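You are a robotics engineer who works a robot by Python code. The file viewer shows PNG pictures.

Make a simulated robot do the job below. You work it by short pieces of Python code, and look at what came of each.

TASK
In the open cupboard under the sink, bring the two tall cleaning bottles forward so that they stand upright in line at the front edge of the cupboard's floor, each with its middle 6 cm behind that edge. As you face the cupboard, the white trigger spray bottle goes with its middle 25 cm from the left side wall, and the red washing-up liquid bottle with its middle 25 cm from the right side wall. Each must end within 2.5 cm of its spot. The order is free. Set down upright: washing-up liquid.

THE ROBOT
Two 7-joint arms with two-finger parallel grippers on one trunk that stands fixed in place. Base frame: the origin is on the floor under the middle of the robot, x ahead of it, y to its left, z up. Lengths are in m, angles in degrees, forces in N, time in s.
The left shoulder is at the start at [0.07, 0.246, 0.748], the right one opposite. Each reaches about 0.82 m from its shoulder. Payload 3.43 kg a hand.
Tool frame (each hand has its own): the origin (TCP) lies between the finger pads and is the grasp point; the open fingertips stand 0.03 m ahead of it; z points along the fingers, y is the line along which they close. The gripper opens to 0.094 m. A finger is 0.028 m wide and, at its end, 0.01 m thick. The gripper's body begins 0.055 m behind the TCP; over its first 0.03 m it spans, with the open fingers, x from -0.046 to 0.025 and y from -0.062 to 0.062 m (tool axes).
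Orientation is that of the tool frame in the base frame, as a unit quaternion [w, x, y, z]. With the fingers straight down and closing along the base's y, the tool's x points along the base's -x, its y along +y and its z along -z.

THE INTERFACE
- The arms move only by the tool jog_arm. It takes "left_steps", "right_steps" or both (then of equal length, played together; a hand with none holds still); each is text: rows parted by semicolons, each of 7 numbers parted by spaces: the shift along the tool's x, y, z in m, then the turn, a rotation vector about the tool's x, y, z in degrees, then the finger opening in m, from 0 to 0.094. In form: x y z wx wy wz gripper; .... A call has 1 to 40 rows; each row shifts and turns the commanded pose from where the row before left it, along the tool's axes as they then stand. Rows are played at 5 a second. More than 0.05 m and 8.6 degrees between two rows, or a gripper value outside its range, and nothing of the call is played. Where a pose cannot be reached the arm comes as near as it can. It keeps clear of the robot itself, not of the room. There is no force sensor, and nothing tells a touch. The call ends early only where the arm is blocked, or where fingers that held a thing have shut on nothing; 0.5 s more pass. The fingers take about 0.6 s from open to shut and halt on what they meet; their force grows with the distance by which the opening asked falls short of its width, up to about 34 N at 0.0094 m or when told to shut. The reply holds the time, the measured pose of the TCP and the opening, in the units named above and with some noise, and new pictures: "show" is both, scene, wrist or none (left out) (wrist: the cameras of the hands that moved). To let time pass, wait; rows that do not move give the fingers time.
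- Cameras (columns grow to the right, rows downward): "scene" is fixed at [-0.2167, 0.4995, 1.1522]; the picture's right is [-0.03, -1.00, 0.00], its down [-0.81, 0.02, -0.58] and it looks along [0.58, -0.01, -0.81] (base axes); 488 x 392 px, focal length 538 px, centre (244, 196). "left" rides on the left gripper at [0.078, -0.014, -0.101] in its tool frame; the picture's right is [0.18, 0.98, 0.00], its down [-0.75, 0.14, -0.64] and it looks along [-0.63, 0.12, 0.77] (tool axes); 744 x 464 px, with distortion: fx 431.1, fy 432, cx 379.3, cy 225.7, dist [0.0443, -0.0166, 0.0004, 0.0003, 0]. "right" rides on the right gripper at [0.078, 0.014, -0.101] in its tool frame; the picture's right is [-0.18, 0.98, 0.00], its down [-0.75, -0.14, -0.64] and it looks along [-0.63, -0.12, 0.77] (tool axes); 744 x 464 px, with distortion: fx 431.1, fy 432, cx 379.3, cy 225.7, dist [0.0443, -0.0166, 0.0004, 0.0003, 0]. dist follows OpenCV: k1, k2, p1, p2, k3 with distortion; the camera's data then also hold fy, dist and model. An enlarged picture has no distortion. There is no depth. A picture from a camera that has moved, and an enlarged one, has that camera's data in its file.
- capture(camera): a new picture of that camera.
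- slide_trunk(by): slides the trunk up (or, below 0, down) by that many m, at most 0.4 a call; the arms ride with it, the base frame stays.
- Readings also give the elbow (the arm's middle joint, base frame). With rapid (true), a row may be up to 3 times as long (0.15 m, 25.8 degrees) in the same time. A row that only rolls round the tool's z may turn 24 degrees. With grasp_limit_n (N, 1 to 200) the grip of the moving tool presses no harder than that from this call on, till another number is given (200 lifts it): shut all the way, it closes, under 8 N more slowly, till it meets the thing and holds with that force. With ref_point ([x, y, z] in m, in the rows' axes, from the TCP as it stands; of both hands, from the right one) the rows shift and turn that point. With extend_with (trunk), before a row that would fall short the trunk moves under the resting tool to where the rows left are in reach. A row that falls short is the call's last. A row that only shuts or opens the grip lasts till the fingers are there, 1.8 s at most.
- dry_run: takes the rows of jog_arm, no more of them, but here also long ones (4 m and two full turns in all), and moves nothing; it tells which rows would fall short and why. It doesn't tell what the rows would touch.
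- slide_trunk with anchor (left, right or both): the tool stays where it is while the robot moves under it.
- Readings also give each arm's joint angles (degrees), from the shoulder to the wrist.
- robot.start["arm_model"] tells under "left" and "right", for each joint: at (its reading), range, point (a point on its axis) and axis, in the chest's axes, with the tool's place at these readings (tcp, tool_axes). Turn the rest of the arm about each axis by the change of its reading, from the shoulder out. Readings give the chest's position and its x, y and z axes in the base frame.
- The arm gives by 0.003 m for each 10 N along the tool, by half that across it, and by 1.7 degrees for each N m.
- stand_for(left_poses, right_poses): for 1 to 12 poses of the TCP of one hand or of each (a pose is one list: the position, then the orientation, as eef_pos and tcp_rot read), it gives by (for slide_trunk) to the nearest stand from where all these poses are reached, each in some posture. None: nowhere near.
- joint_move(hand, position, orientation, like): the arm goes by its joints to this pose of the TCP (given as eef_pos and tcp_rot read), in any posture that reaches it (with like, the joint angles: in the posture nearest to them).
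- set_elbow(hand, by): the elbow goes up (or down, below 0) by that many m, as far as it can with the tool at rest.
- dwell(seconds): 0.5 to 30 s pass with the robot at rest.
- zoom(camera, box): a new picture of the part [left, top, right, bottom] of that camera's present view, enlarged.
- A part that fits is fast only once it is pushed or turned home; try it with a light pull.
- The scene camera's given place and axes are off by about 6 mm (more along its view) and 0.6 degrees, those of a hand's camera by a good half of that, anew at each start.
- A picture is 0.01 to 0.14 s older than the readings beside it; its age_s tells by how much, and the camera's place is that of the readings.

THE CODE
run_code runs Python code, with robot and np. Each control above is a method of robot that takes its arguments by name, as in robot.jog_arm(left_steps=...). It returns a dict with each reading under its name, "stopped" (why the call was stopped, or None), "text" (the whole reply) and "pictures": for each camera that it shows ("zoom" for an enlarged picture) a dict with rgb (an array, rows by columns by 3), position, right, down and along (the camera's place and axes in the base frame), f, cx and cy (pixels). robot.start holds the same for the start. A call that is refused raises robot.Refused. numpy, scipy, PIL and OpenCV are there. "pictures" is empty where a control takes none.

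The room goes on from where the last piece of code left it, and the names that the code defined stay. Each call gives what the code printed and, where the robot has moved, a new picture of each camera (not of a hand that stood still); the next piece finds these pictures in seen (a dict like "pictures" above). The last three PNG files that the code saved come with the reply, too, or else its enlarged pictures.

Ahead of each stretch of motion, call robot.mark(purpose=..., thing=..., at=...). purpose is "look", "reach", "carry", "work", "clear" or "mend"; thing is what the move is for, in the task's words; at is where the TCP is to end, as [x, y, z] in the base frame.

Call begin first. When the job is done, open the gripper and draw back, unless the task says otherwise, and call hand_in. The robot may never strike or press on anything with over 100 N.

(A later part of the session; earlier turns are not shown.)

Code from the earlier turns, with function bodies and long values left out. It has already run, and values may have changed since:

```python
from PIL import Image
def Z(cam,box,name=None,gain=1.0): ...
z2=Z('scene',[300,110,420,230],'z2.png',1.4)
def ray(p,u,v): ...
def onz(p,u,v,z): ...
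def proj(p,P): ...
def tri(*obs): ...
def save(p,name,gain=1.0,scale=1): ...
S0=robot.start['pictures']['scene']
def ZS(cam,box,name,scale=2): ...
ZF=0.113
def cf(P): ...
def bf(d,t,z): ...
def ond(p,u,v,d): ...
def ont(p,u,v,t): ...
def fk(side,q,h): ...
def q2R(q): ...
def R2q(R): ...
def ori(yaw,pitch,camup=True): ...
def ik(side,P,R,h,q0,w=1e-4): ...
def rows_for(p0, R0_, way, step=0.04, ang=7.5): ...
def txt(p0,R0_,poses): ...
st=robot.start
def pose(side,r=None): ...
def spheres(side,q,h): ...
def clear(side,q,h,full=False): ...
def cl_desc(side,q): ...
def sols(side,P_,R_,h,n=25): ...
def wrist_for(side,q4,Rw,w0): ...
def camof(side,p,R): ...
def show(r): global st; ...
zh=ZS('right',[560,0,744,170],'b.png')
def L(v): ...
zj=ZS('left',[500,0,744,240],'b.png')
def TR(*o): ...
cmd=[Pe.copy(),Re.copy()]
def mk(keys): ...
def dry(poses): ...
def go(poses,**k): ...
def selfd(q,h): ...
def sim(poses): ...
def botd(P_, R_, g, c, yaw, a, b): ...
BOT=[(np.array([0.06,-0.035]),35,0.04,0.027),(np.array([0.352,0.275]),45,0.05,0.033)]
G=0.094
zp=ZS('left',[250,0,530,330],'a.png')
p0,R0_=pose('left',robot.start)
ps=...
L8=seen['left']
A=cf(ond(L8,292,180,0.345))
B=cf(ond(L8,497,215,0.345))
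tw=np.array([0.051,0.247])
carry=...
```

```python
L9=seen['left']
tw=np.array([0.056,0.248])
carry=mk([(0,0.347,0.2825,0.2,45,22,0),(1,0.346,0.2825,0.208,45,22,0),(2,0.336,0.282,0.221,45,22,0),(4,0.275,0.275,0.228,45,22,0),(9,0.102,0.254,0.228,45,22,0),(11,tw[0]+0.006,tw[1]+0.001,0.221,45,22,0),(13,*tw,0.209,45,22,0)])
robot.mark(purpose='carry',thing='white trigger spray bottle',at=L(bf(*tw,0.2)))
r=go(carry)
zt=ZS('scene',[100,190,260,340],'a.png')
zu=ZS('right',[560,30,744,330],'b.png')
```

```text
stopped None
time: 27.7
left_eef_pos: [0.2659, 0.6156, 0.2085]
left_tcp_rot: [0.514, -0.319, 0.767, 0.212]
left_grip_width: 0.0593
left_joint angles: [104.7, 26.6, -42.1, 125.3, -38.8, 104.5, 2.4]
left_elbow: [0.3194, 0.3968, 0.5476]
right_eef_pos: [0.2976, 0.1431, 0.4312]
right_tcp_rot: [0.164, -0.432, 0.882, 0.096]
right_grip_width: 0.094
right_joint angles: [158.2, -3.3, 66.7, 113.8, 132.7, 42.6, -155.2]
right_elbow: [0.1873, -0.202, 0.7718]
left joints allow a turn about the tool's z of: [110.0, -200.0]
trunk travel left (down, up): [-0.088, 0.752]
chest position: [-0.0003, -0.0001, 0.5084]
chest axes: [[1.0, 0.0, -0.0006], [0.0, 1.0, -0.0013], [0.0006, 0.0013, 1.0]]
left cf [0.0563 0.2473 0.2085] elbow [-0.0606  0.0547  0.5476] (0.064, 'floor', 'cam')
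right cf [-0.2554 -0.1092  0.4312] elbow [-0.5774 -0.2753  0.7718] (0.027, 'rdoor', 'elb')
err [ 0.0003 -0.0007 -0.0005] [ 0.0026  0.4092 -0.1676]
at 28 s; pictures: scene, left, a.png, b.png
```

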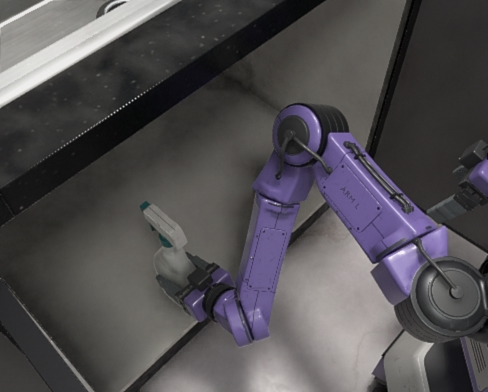

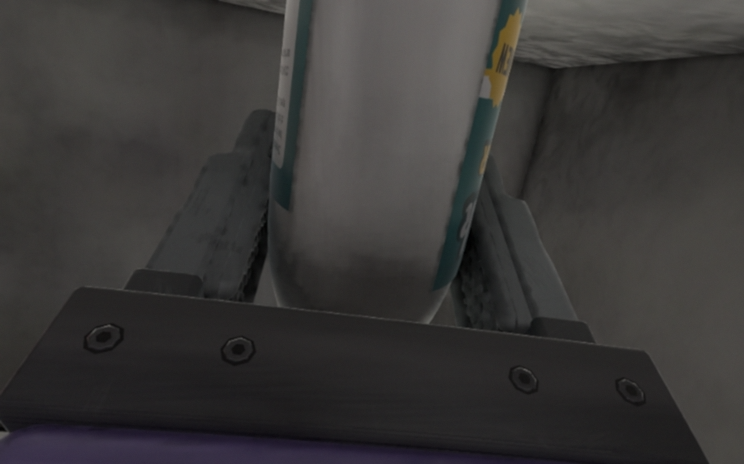

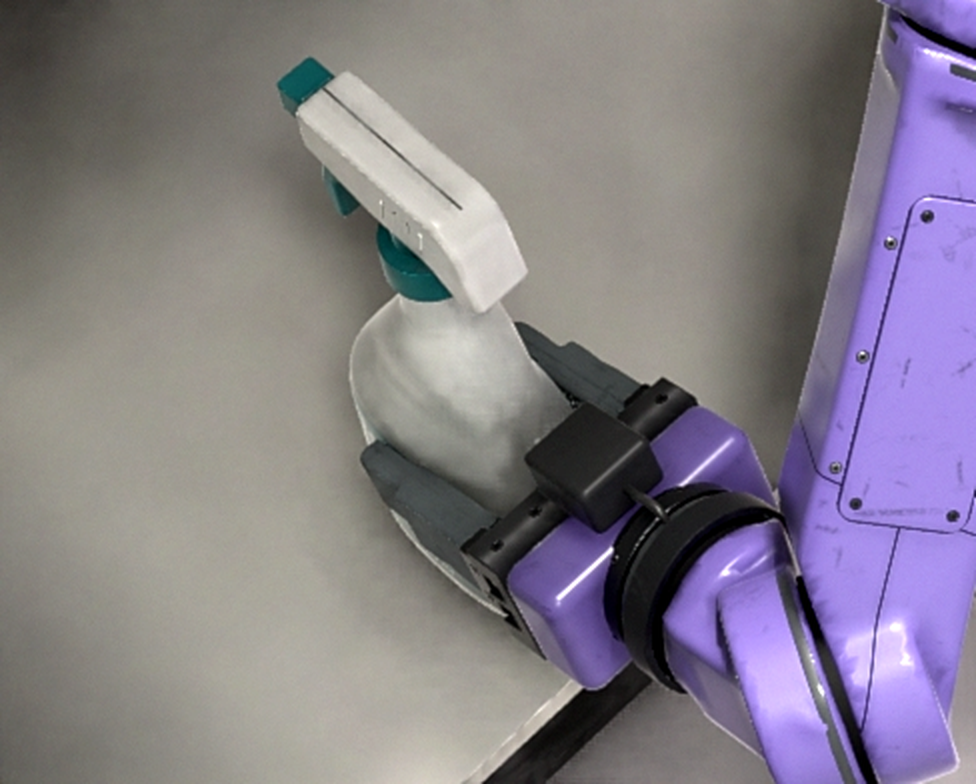

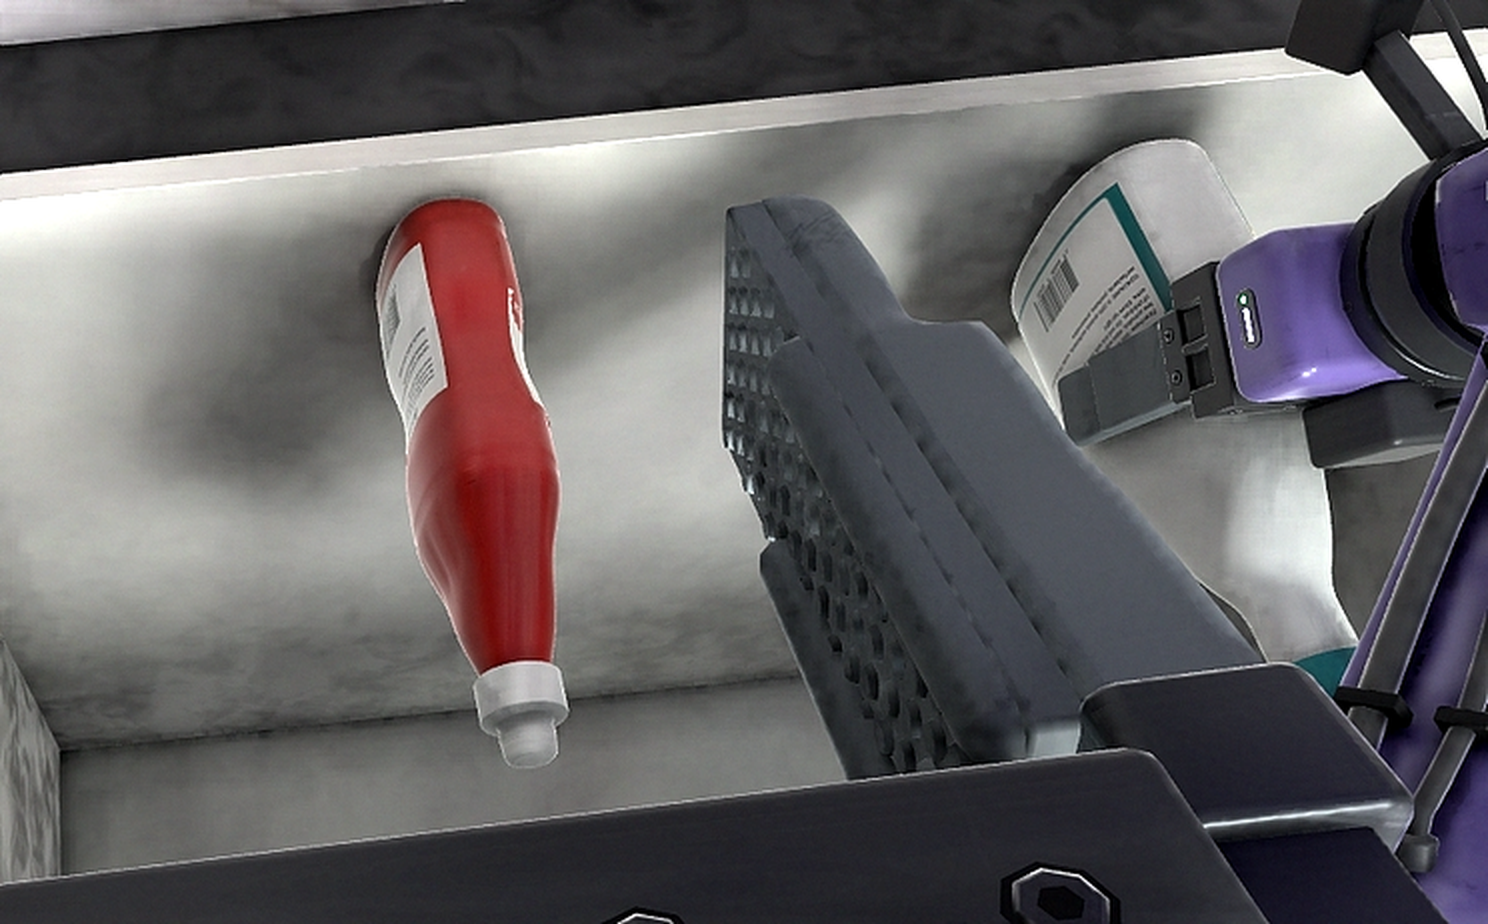

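```python
for u,v in [(1180,140),(1150,140),(1110,156),(1070,188),(1035,238),(1014,285)]:print(cf(onz(zu,u/2,v/2,0.123)))
print('edge',cf(onz(zu,1150/2,90/2,ZF)))
print('collar',cf(onz(zt,415/2,258/2,0.331)),'neck right cam',cf(ont(zu,1322/2,655/2,0.248)))
print('edge scene',cf(onz(zt,520/2,728/2,ZF)))
cmd_save=list(cmd)
down=[(bf(*tw,z),ori(45,22,False),0.0) for z in (0.205,0.2015,0.1995)]
out=mk([(0,*tw,0.1995,45,22,G),(1,0.04,tw[1],0.1995,45,22,G),(2,0.008,tw[1],0.1995,45,21.5,G),(3,-0.025,tw[1],0.1995,45,20.5,G),(4,-0.052,tw[1],0.1995,45,19,G),(5,-0.068,tw[1],0.1995,45,18,G)])
dry(down+[(down[-1][0],down[-1][1],G)]+out)
BOT[1]=(np.array([0.06,0.248]),45,0.049,0.03);sim(out)
```

```text
[0.0209 0.2504 0.123 ]
[0.0193 0.2378 0.123 ]
[0.0257 0.2254 0.123 ]
[0.0412 0.2168 0.123 ]
[0.0689 0.2148 0.123 ]
[0.098  0.2184 0.123 ]
edge [0.0035 0.2337 0.113 ]
collar [0.0724 0.2449 0.331 ] neck right cam [0.0742 0.248  0.3199]
edge scene [0.0017 0.288  0.113 ]
every row is in reach
[0.04   0.248  0.1995] [101.  27. -40. 126. -39. 109.  -0.] 0.0 (0.064, 'floor', 'finger') (0.084, 'upper', 'body') [0.196, 0.017]
[0.008  0.248  0.1995] [ 97.  26. -38. 130. -41. 119.  -3.] 0.0 (0.064, 'floor', 'finger') (0.081, 'upper', 'body') [0.196, 0.018]
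[-0.025   0.248   0.1995] [ 91.  24. -35. 133. -42. 130.  -7.] 0.0 (0.065, 'floor', 'finger') (0.075, 'upper', 'body') [0.199, 0.028]
[-0.052   0.248   0.1995] [ 84.  20. -31. 135. -42. 141.  -9.] 0.0 (0.072, 'floor', 'finger') (0.07, 'upper', 'body') [0.205, 0.046]
[-0.068   0.248   0.1995] [ 79.  18. -29. 135. -41. 147. -10.] 0.0 (0.08, 'floor', 'finger') (0.063, 'upper', 'finger') [0.21, 0.059]
at 28 s; pictures: scene
```

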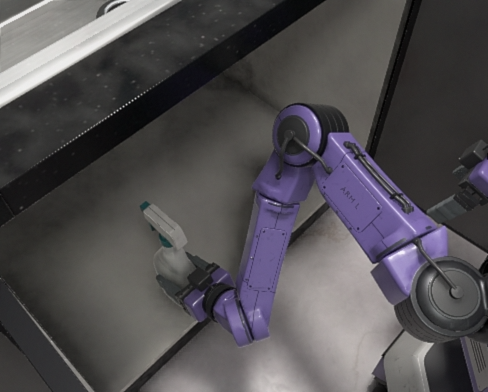

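```python
down=[(bf(d_,0.248,z),ori(45,22,False),0.0) for d_,z in ((0.053,0.207),(0.052,0.204),(0.052,0.2015),(0.052,0.1992))]
tw=np.array([0.052,0.248])
robot.mark(purpose='carry',thing='white trigger spray bottle',at=L(down[-1][0]))
r=go(down)
out=mk([(0,*tw,0.1992,45,22,G),(1,0.037,tw[1],0.1995,45,22,G),(2,0.005,tw[1],0.1995,45,21.5,G),(3,-0.028,tw[1],0.1995,45,20.5,G),(4,-0.056,tw[1],0.1995,45,19.5,G),(5,-0.072,tw[1],0.1995,45,19,G)])
dry([(cmd[0],cmd[1],G)]+out)
q=np.array(st['left_joint angles'])
for P_,R_,g in out:
    q,e=ik('left',P_,R_,0.508,q)
    print(q.round(0),cf(fk('left',q,0.508)[2][3]),min((round(float(np.linalg.norm(s[0]-bf(0.057,-0.036,z))-s[1]-0.035),3),s[2]) for s in spheres('left',q,0.508) for z in np.linspace(0.12,0.32,8)))
```

```text
stopped None
time: 29.0
left_eef_pos: [0.262, 0.6136, 0.2012]
left_tcp_rot: [0.516, -0.317, 0.766, 0.212]
left_grip_width: 0.0593
left_joint angles: [102.7, 27.4, -40.5, 124.6, -38.7, 106.3, 1.2]
left_elbow: [0.3185, 0.3968, 0.5431]
right_eef_pos: [0.2975, 0.1429, 0.4313]
right_tcp_rot: [0.165, -0.432, 0.882, 0.096]
right_grip_width: 0.094
right_joint angles: [158.2, -3.3, 66.7, 113.8, 132.7, 42.6, -155.2]
right_elbow: [0.1873, -0.202, 0.7718]
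left joints allow a turn about the tool's z of: [110.0, -200.0]
trunk travel left (down, up): [-0.088, 0.752]
chest position: [-0.0003, -0.0002, 0.5084]
chest axes: [[1.0, 0.0, -0.0004], [0.0, 1.0, -0.001], [0.0004, 0.001, 1.0]]
left cf [0.0521 0.2486 0.2012] elbow [-0.0612  0.0554  0.5431] (0.063, 'floor', 'cam')
right cf [-0.2556 -0.1093  0.4313] elbow [-0.5774 -0.2753  0.7718] (0.027, 'rdoor', 'elb')
err [0.0001 0.0006 0.002 ] [ 0.1694  0.1253 -0.0775]
every row is in reach
[101.  27. -40. 126. -39. 110.  -0.] [-0.0623  0.0537  0.5336] (0.142, 'elb')
[ 97.  26. -37. 130. -41. 120.  -4.] [-0.0635  0.0454  0.5141] (0.137, 'elb')
[ 90.  23. -34. 133. -43. 131.  -7.] [-0.0683  0.033   0.4841] (0.123, 'elb')
[ 83.  20. -31. 135. -43. 141.  -9.] [-0.0783  0.0188  0.4517] (0.102, 'upper')
[ 79.  17. -29. 136. -42. 147. -10.] [-0.0869  0.0103  0.432 ] (0.093, 'upper')
at 29 s; pictures: scene, left
```

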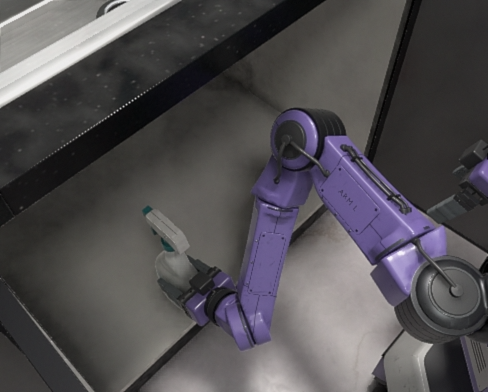

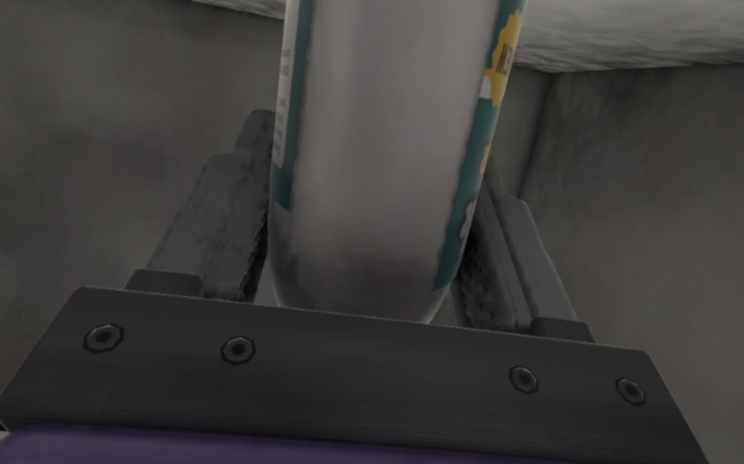

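```python
robot.mark(purpose='clear',thing='white trigger spray bottle',at=L(out[-1][0]))
r=go([(cmd[0],cmd[1],G)]+out)
zv=ZS('scene',[100,190,260,340],'a.png')
zw=ZS('right',[560,30,744,330],'b.png')
```

```text
stopped None
time: 31.0
left_eef_pos: [0.177, 0.5251, 0.2017]
left_tcp_rot: [0.535, -0.313, 0.752, 0.223]
left_grip_width: 0.0943
left_joint angles: [80.2, 18.3, -29.4, 136.6, -43.6, 147.2, -11.2]
left_elbow: [0.333, 0.352, 0.4349]
right_eef_pos: [0.2974, 0.1427, 0.4314]
right_tcp_rot: [0.165, -0.432, 0.882, 0.096]
right_grip_width: 0.094
right_joint angles: [158.2, -3.4, 66.7, 113.8, 132.7, 42.5, -155.1]
right_elbow: [0.1861, -0.2002, 0.7713]
left joints allow a turn about the tool's z of: [90.0, -220.0]
trunk travel left (down, up): [-0.088, 0.752]
chest position: [-0.0004, -0.0005, 0.5089]
chest axes: [[1.0, 0.0, -0.0001], [0.0, 1.0, -0.0002], [0.0001, 0.0002, 1.0]]
left cf [-0.0705  0.2461  0.2017] elbow [-0.0826  0.0134  0.4349] (0.083, 'floor', 'finger')
right cf [-0.2558 -0.1094  0.4314] elbow [-0.577  -0.2732  0.7713] (0.027, 'rdoor', 'elb')
err [ 0.0015 -0.0019  0.0022] [-0.2133  0.1297 -0.0445]
at 31 s; pictures: scene, left, a.png, b.png
```

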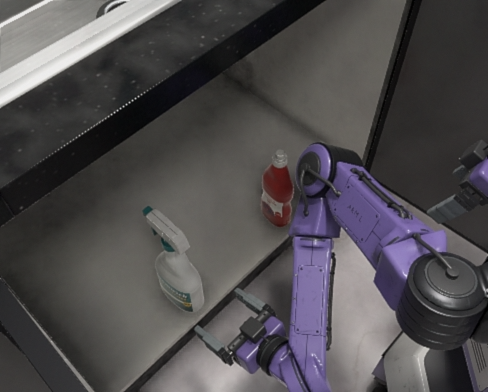

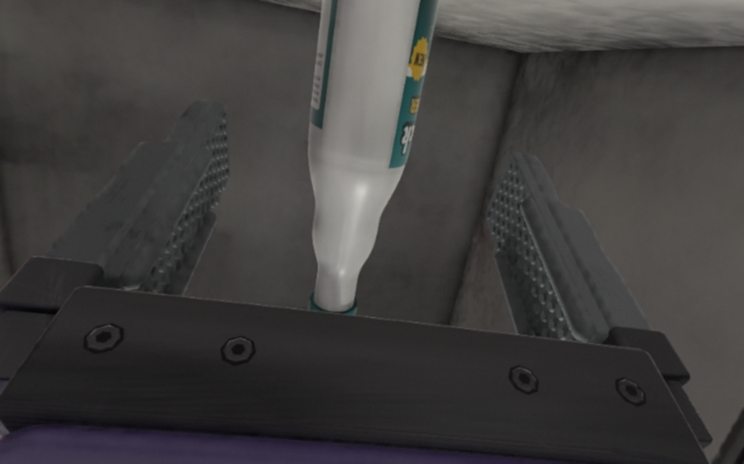

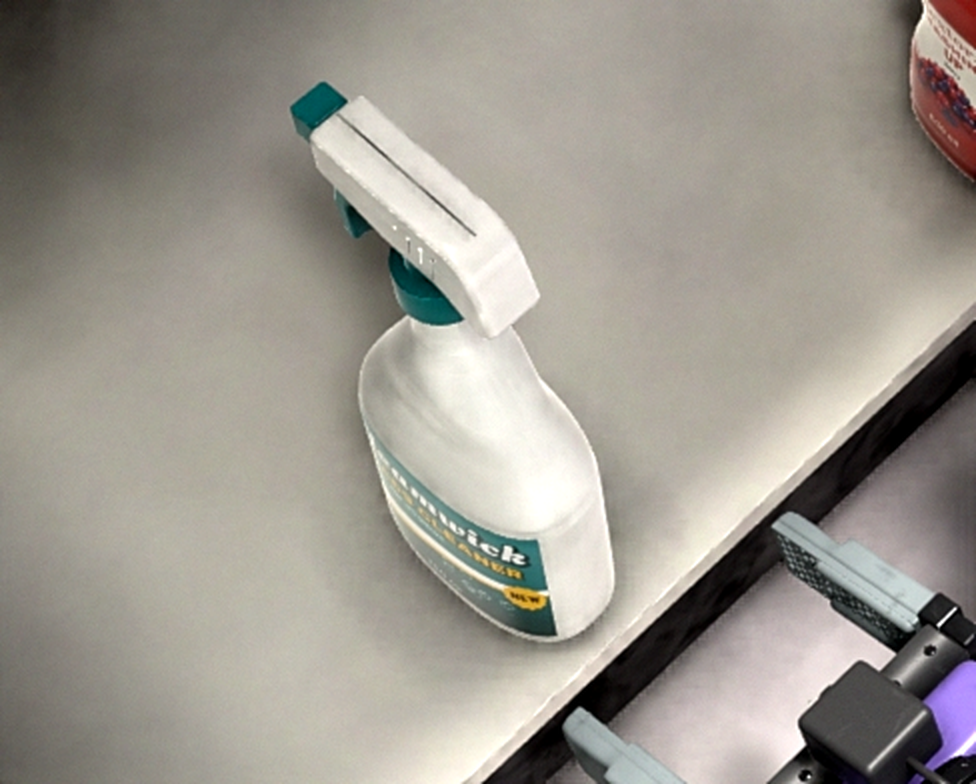

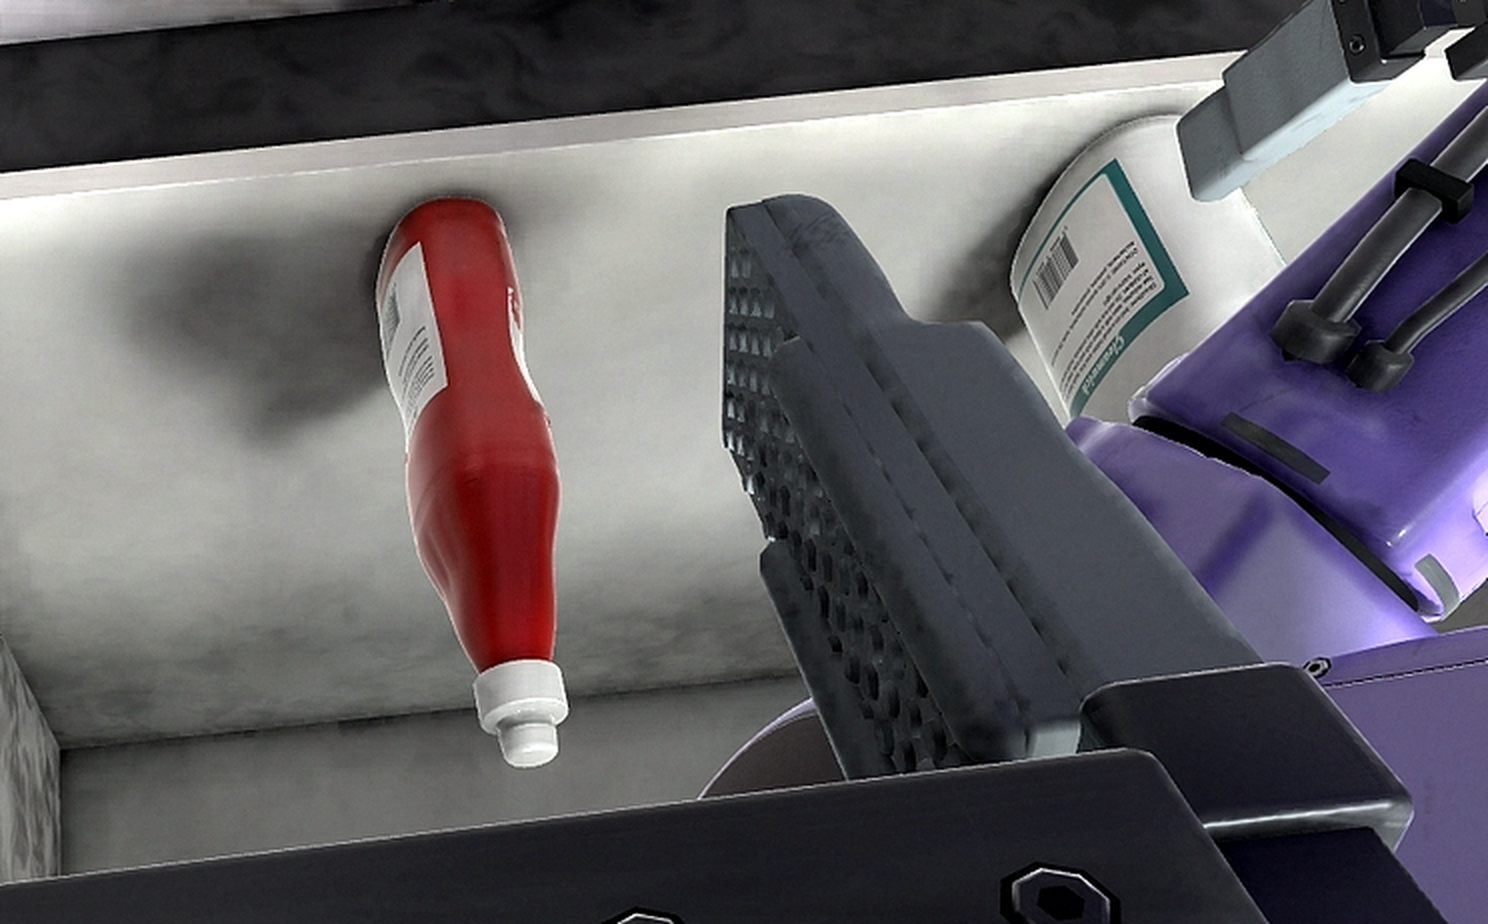

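```python
zx=ZS('scene',[230,135,340,245],'c.png')
print('white collar (scene)',cf(onz(zv,427/2,282/2,0.322)),'left wall 0.492..0.497')
print('white near base',cf(onz(zw,1150/2,117/2,ZF)),'edge',cf(onz(zw,1150/2,88/2,ZF)))
print('red top (right cam)',cf(onz(zw,530/2,752/2,0.3334)),'right wall -0.285')
S9=robot.capture(camera='scene')['pictures']['scene']
print('red top (scene)',cf(onz(S9,280.5,154.5,0.3334)),'right wall in scene -0.295')
dd=np.abs(S9['rgb'].astype(int)-S0['rgb'].astype(int)).max(2)
Image.fromarray(np.clip(dd*5,0,255).astype(np.uint8)).resize((976,784)).save('a.png')
R9=robot.capture(camera='right')['pictures']['right'];save(R9,'b.png',1.5,1)
print('door px expected',proj(R9,bf(-0.1158,-0.288,0.1)))
```

```text
white collar (scene) [0.0671 0.2455 0.322 ] left wall 0.492..0.497
white near base [0.018  0.2415 0.113 ] edge [0.0032 0.2338 0.113 ]
red top (right cam) [ 0.054  -0.0366  0.3334] right wall -0.285
red top (scene) [ 0.0534 -0.0404  0.3334] right wall in scene -0.295
door px expected [160.4951   0.7289]
at 31 s; pictures: c.png, a.png, b.png
```

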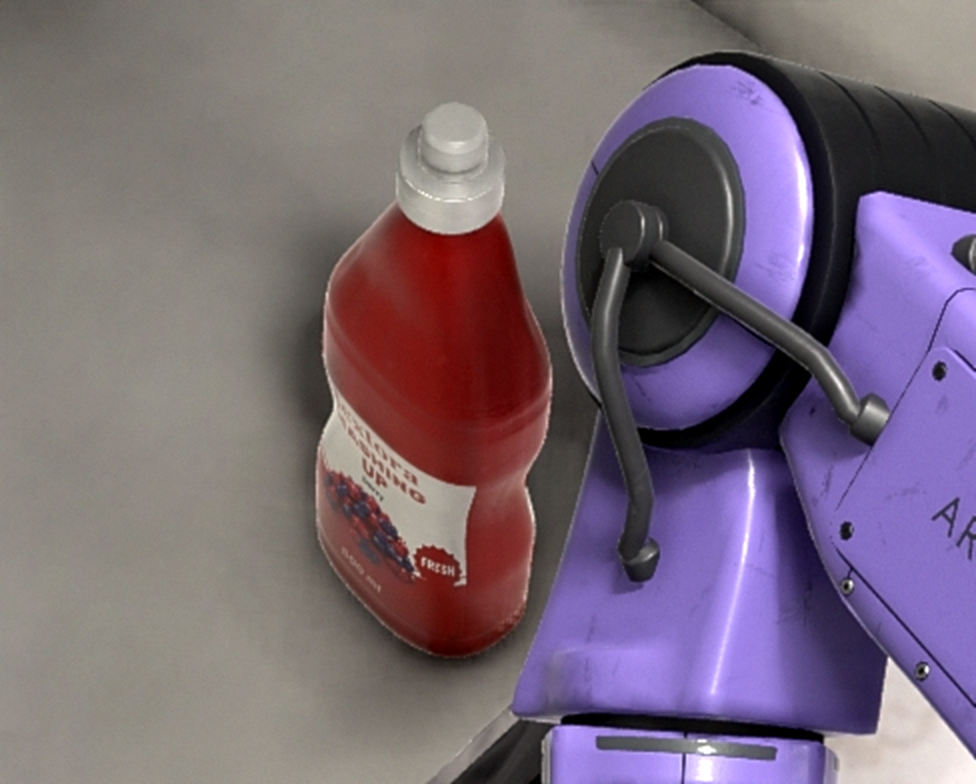

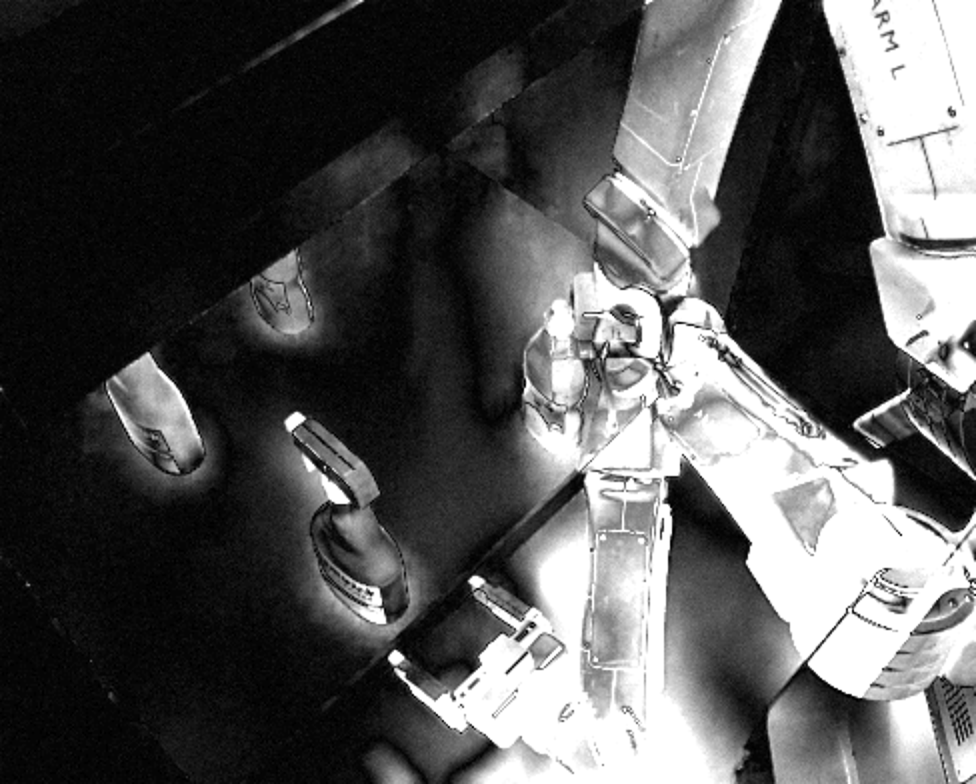

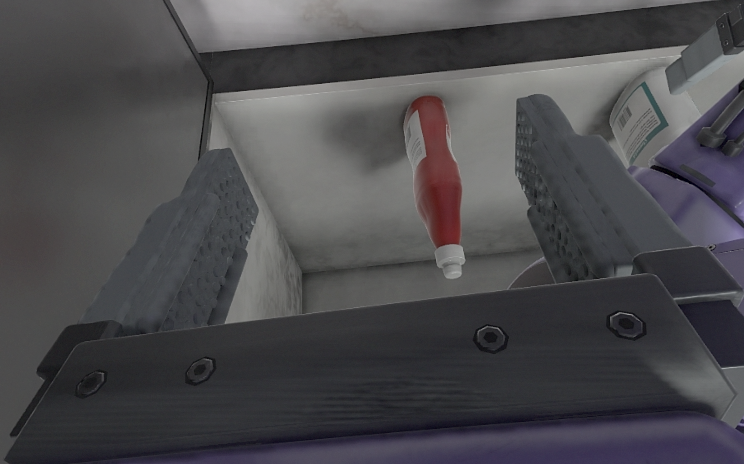

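Request:
hand_in()

```text
Handed in.
```

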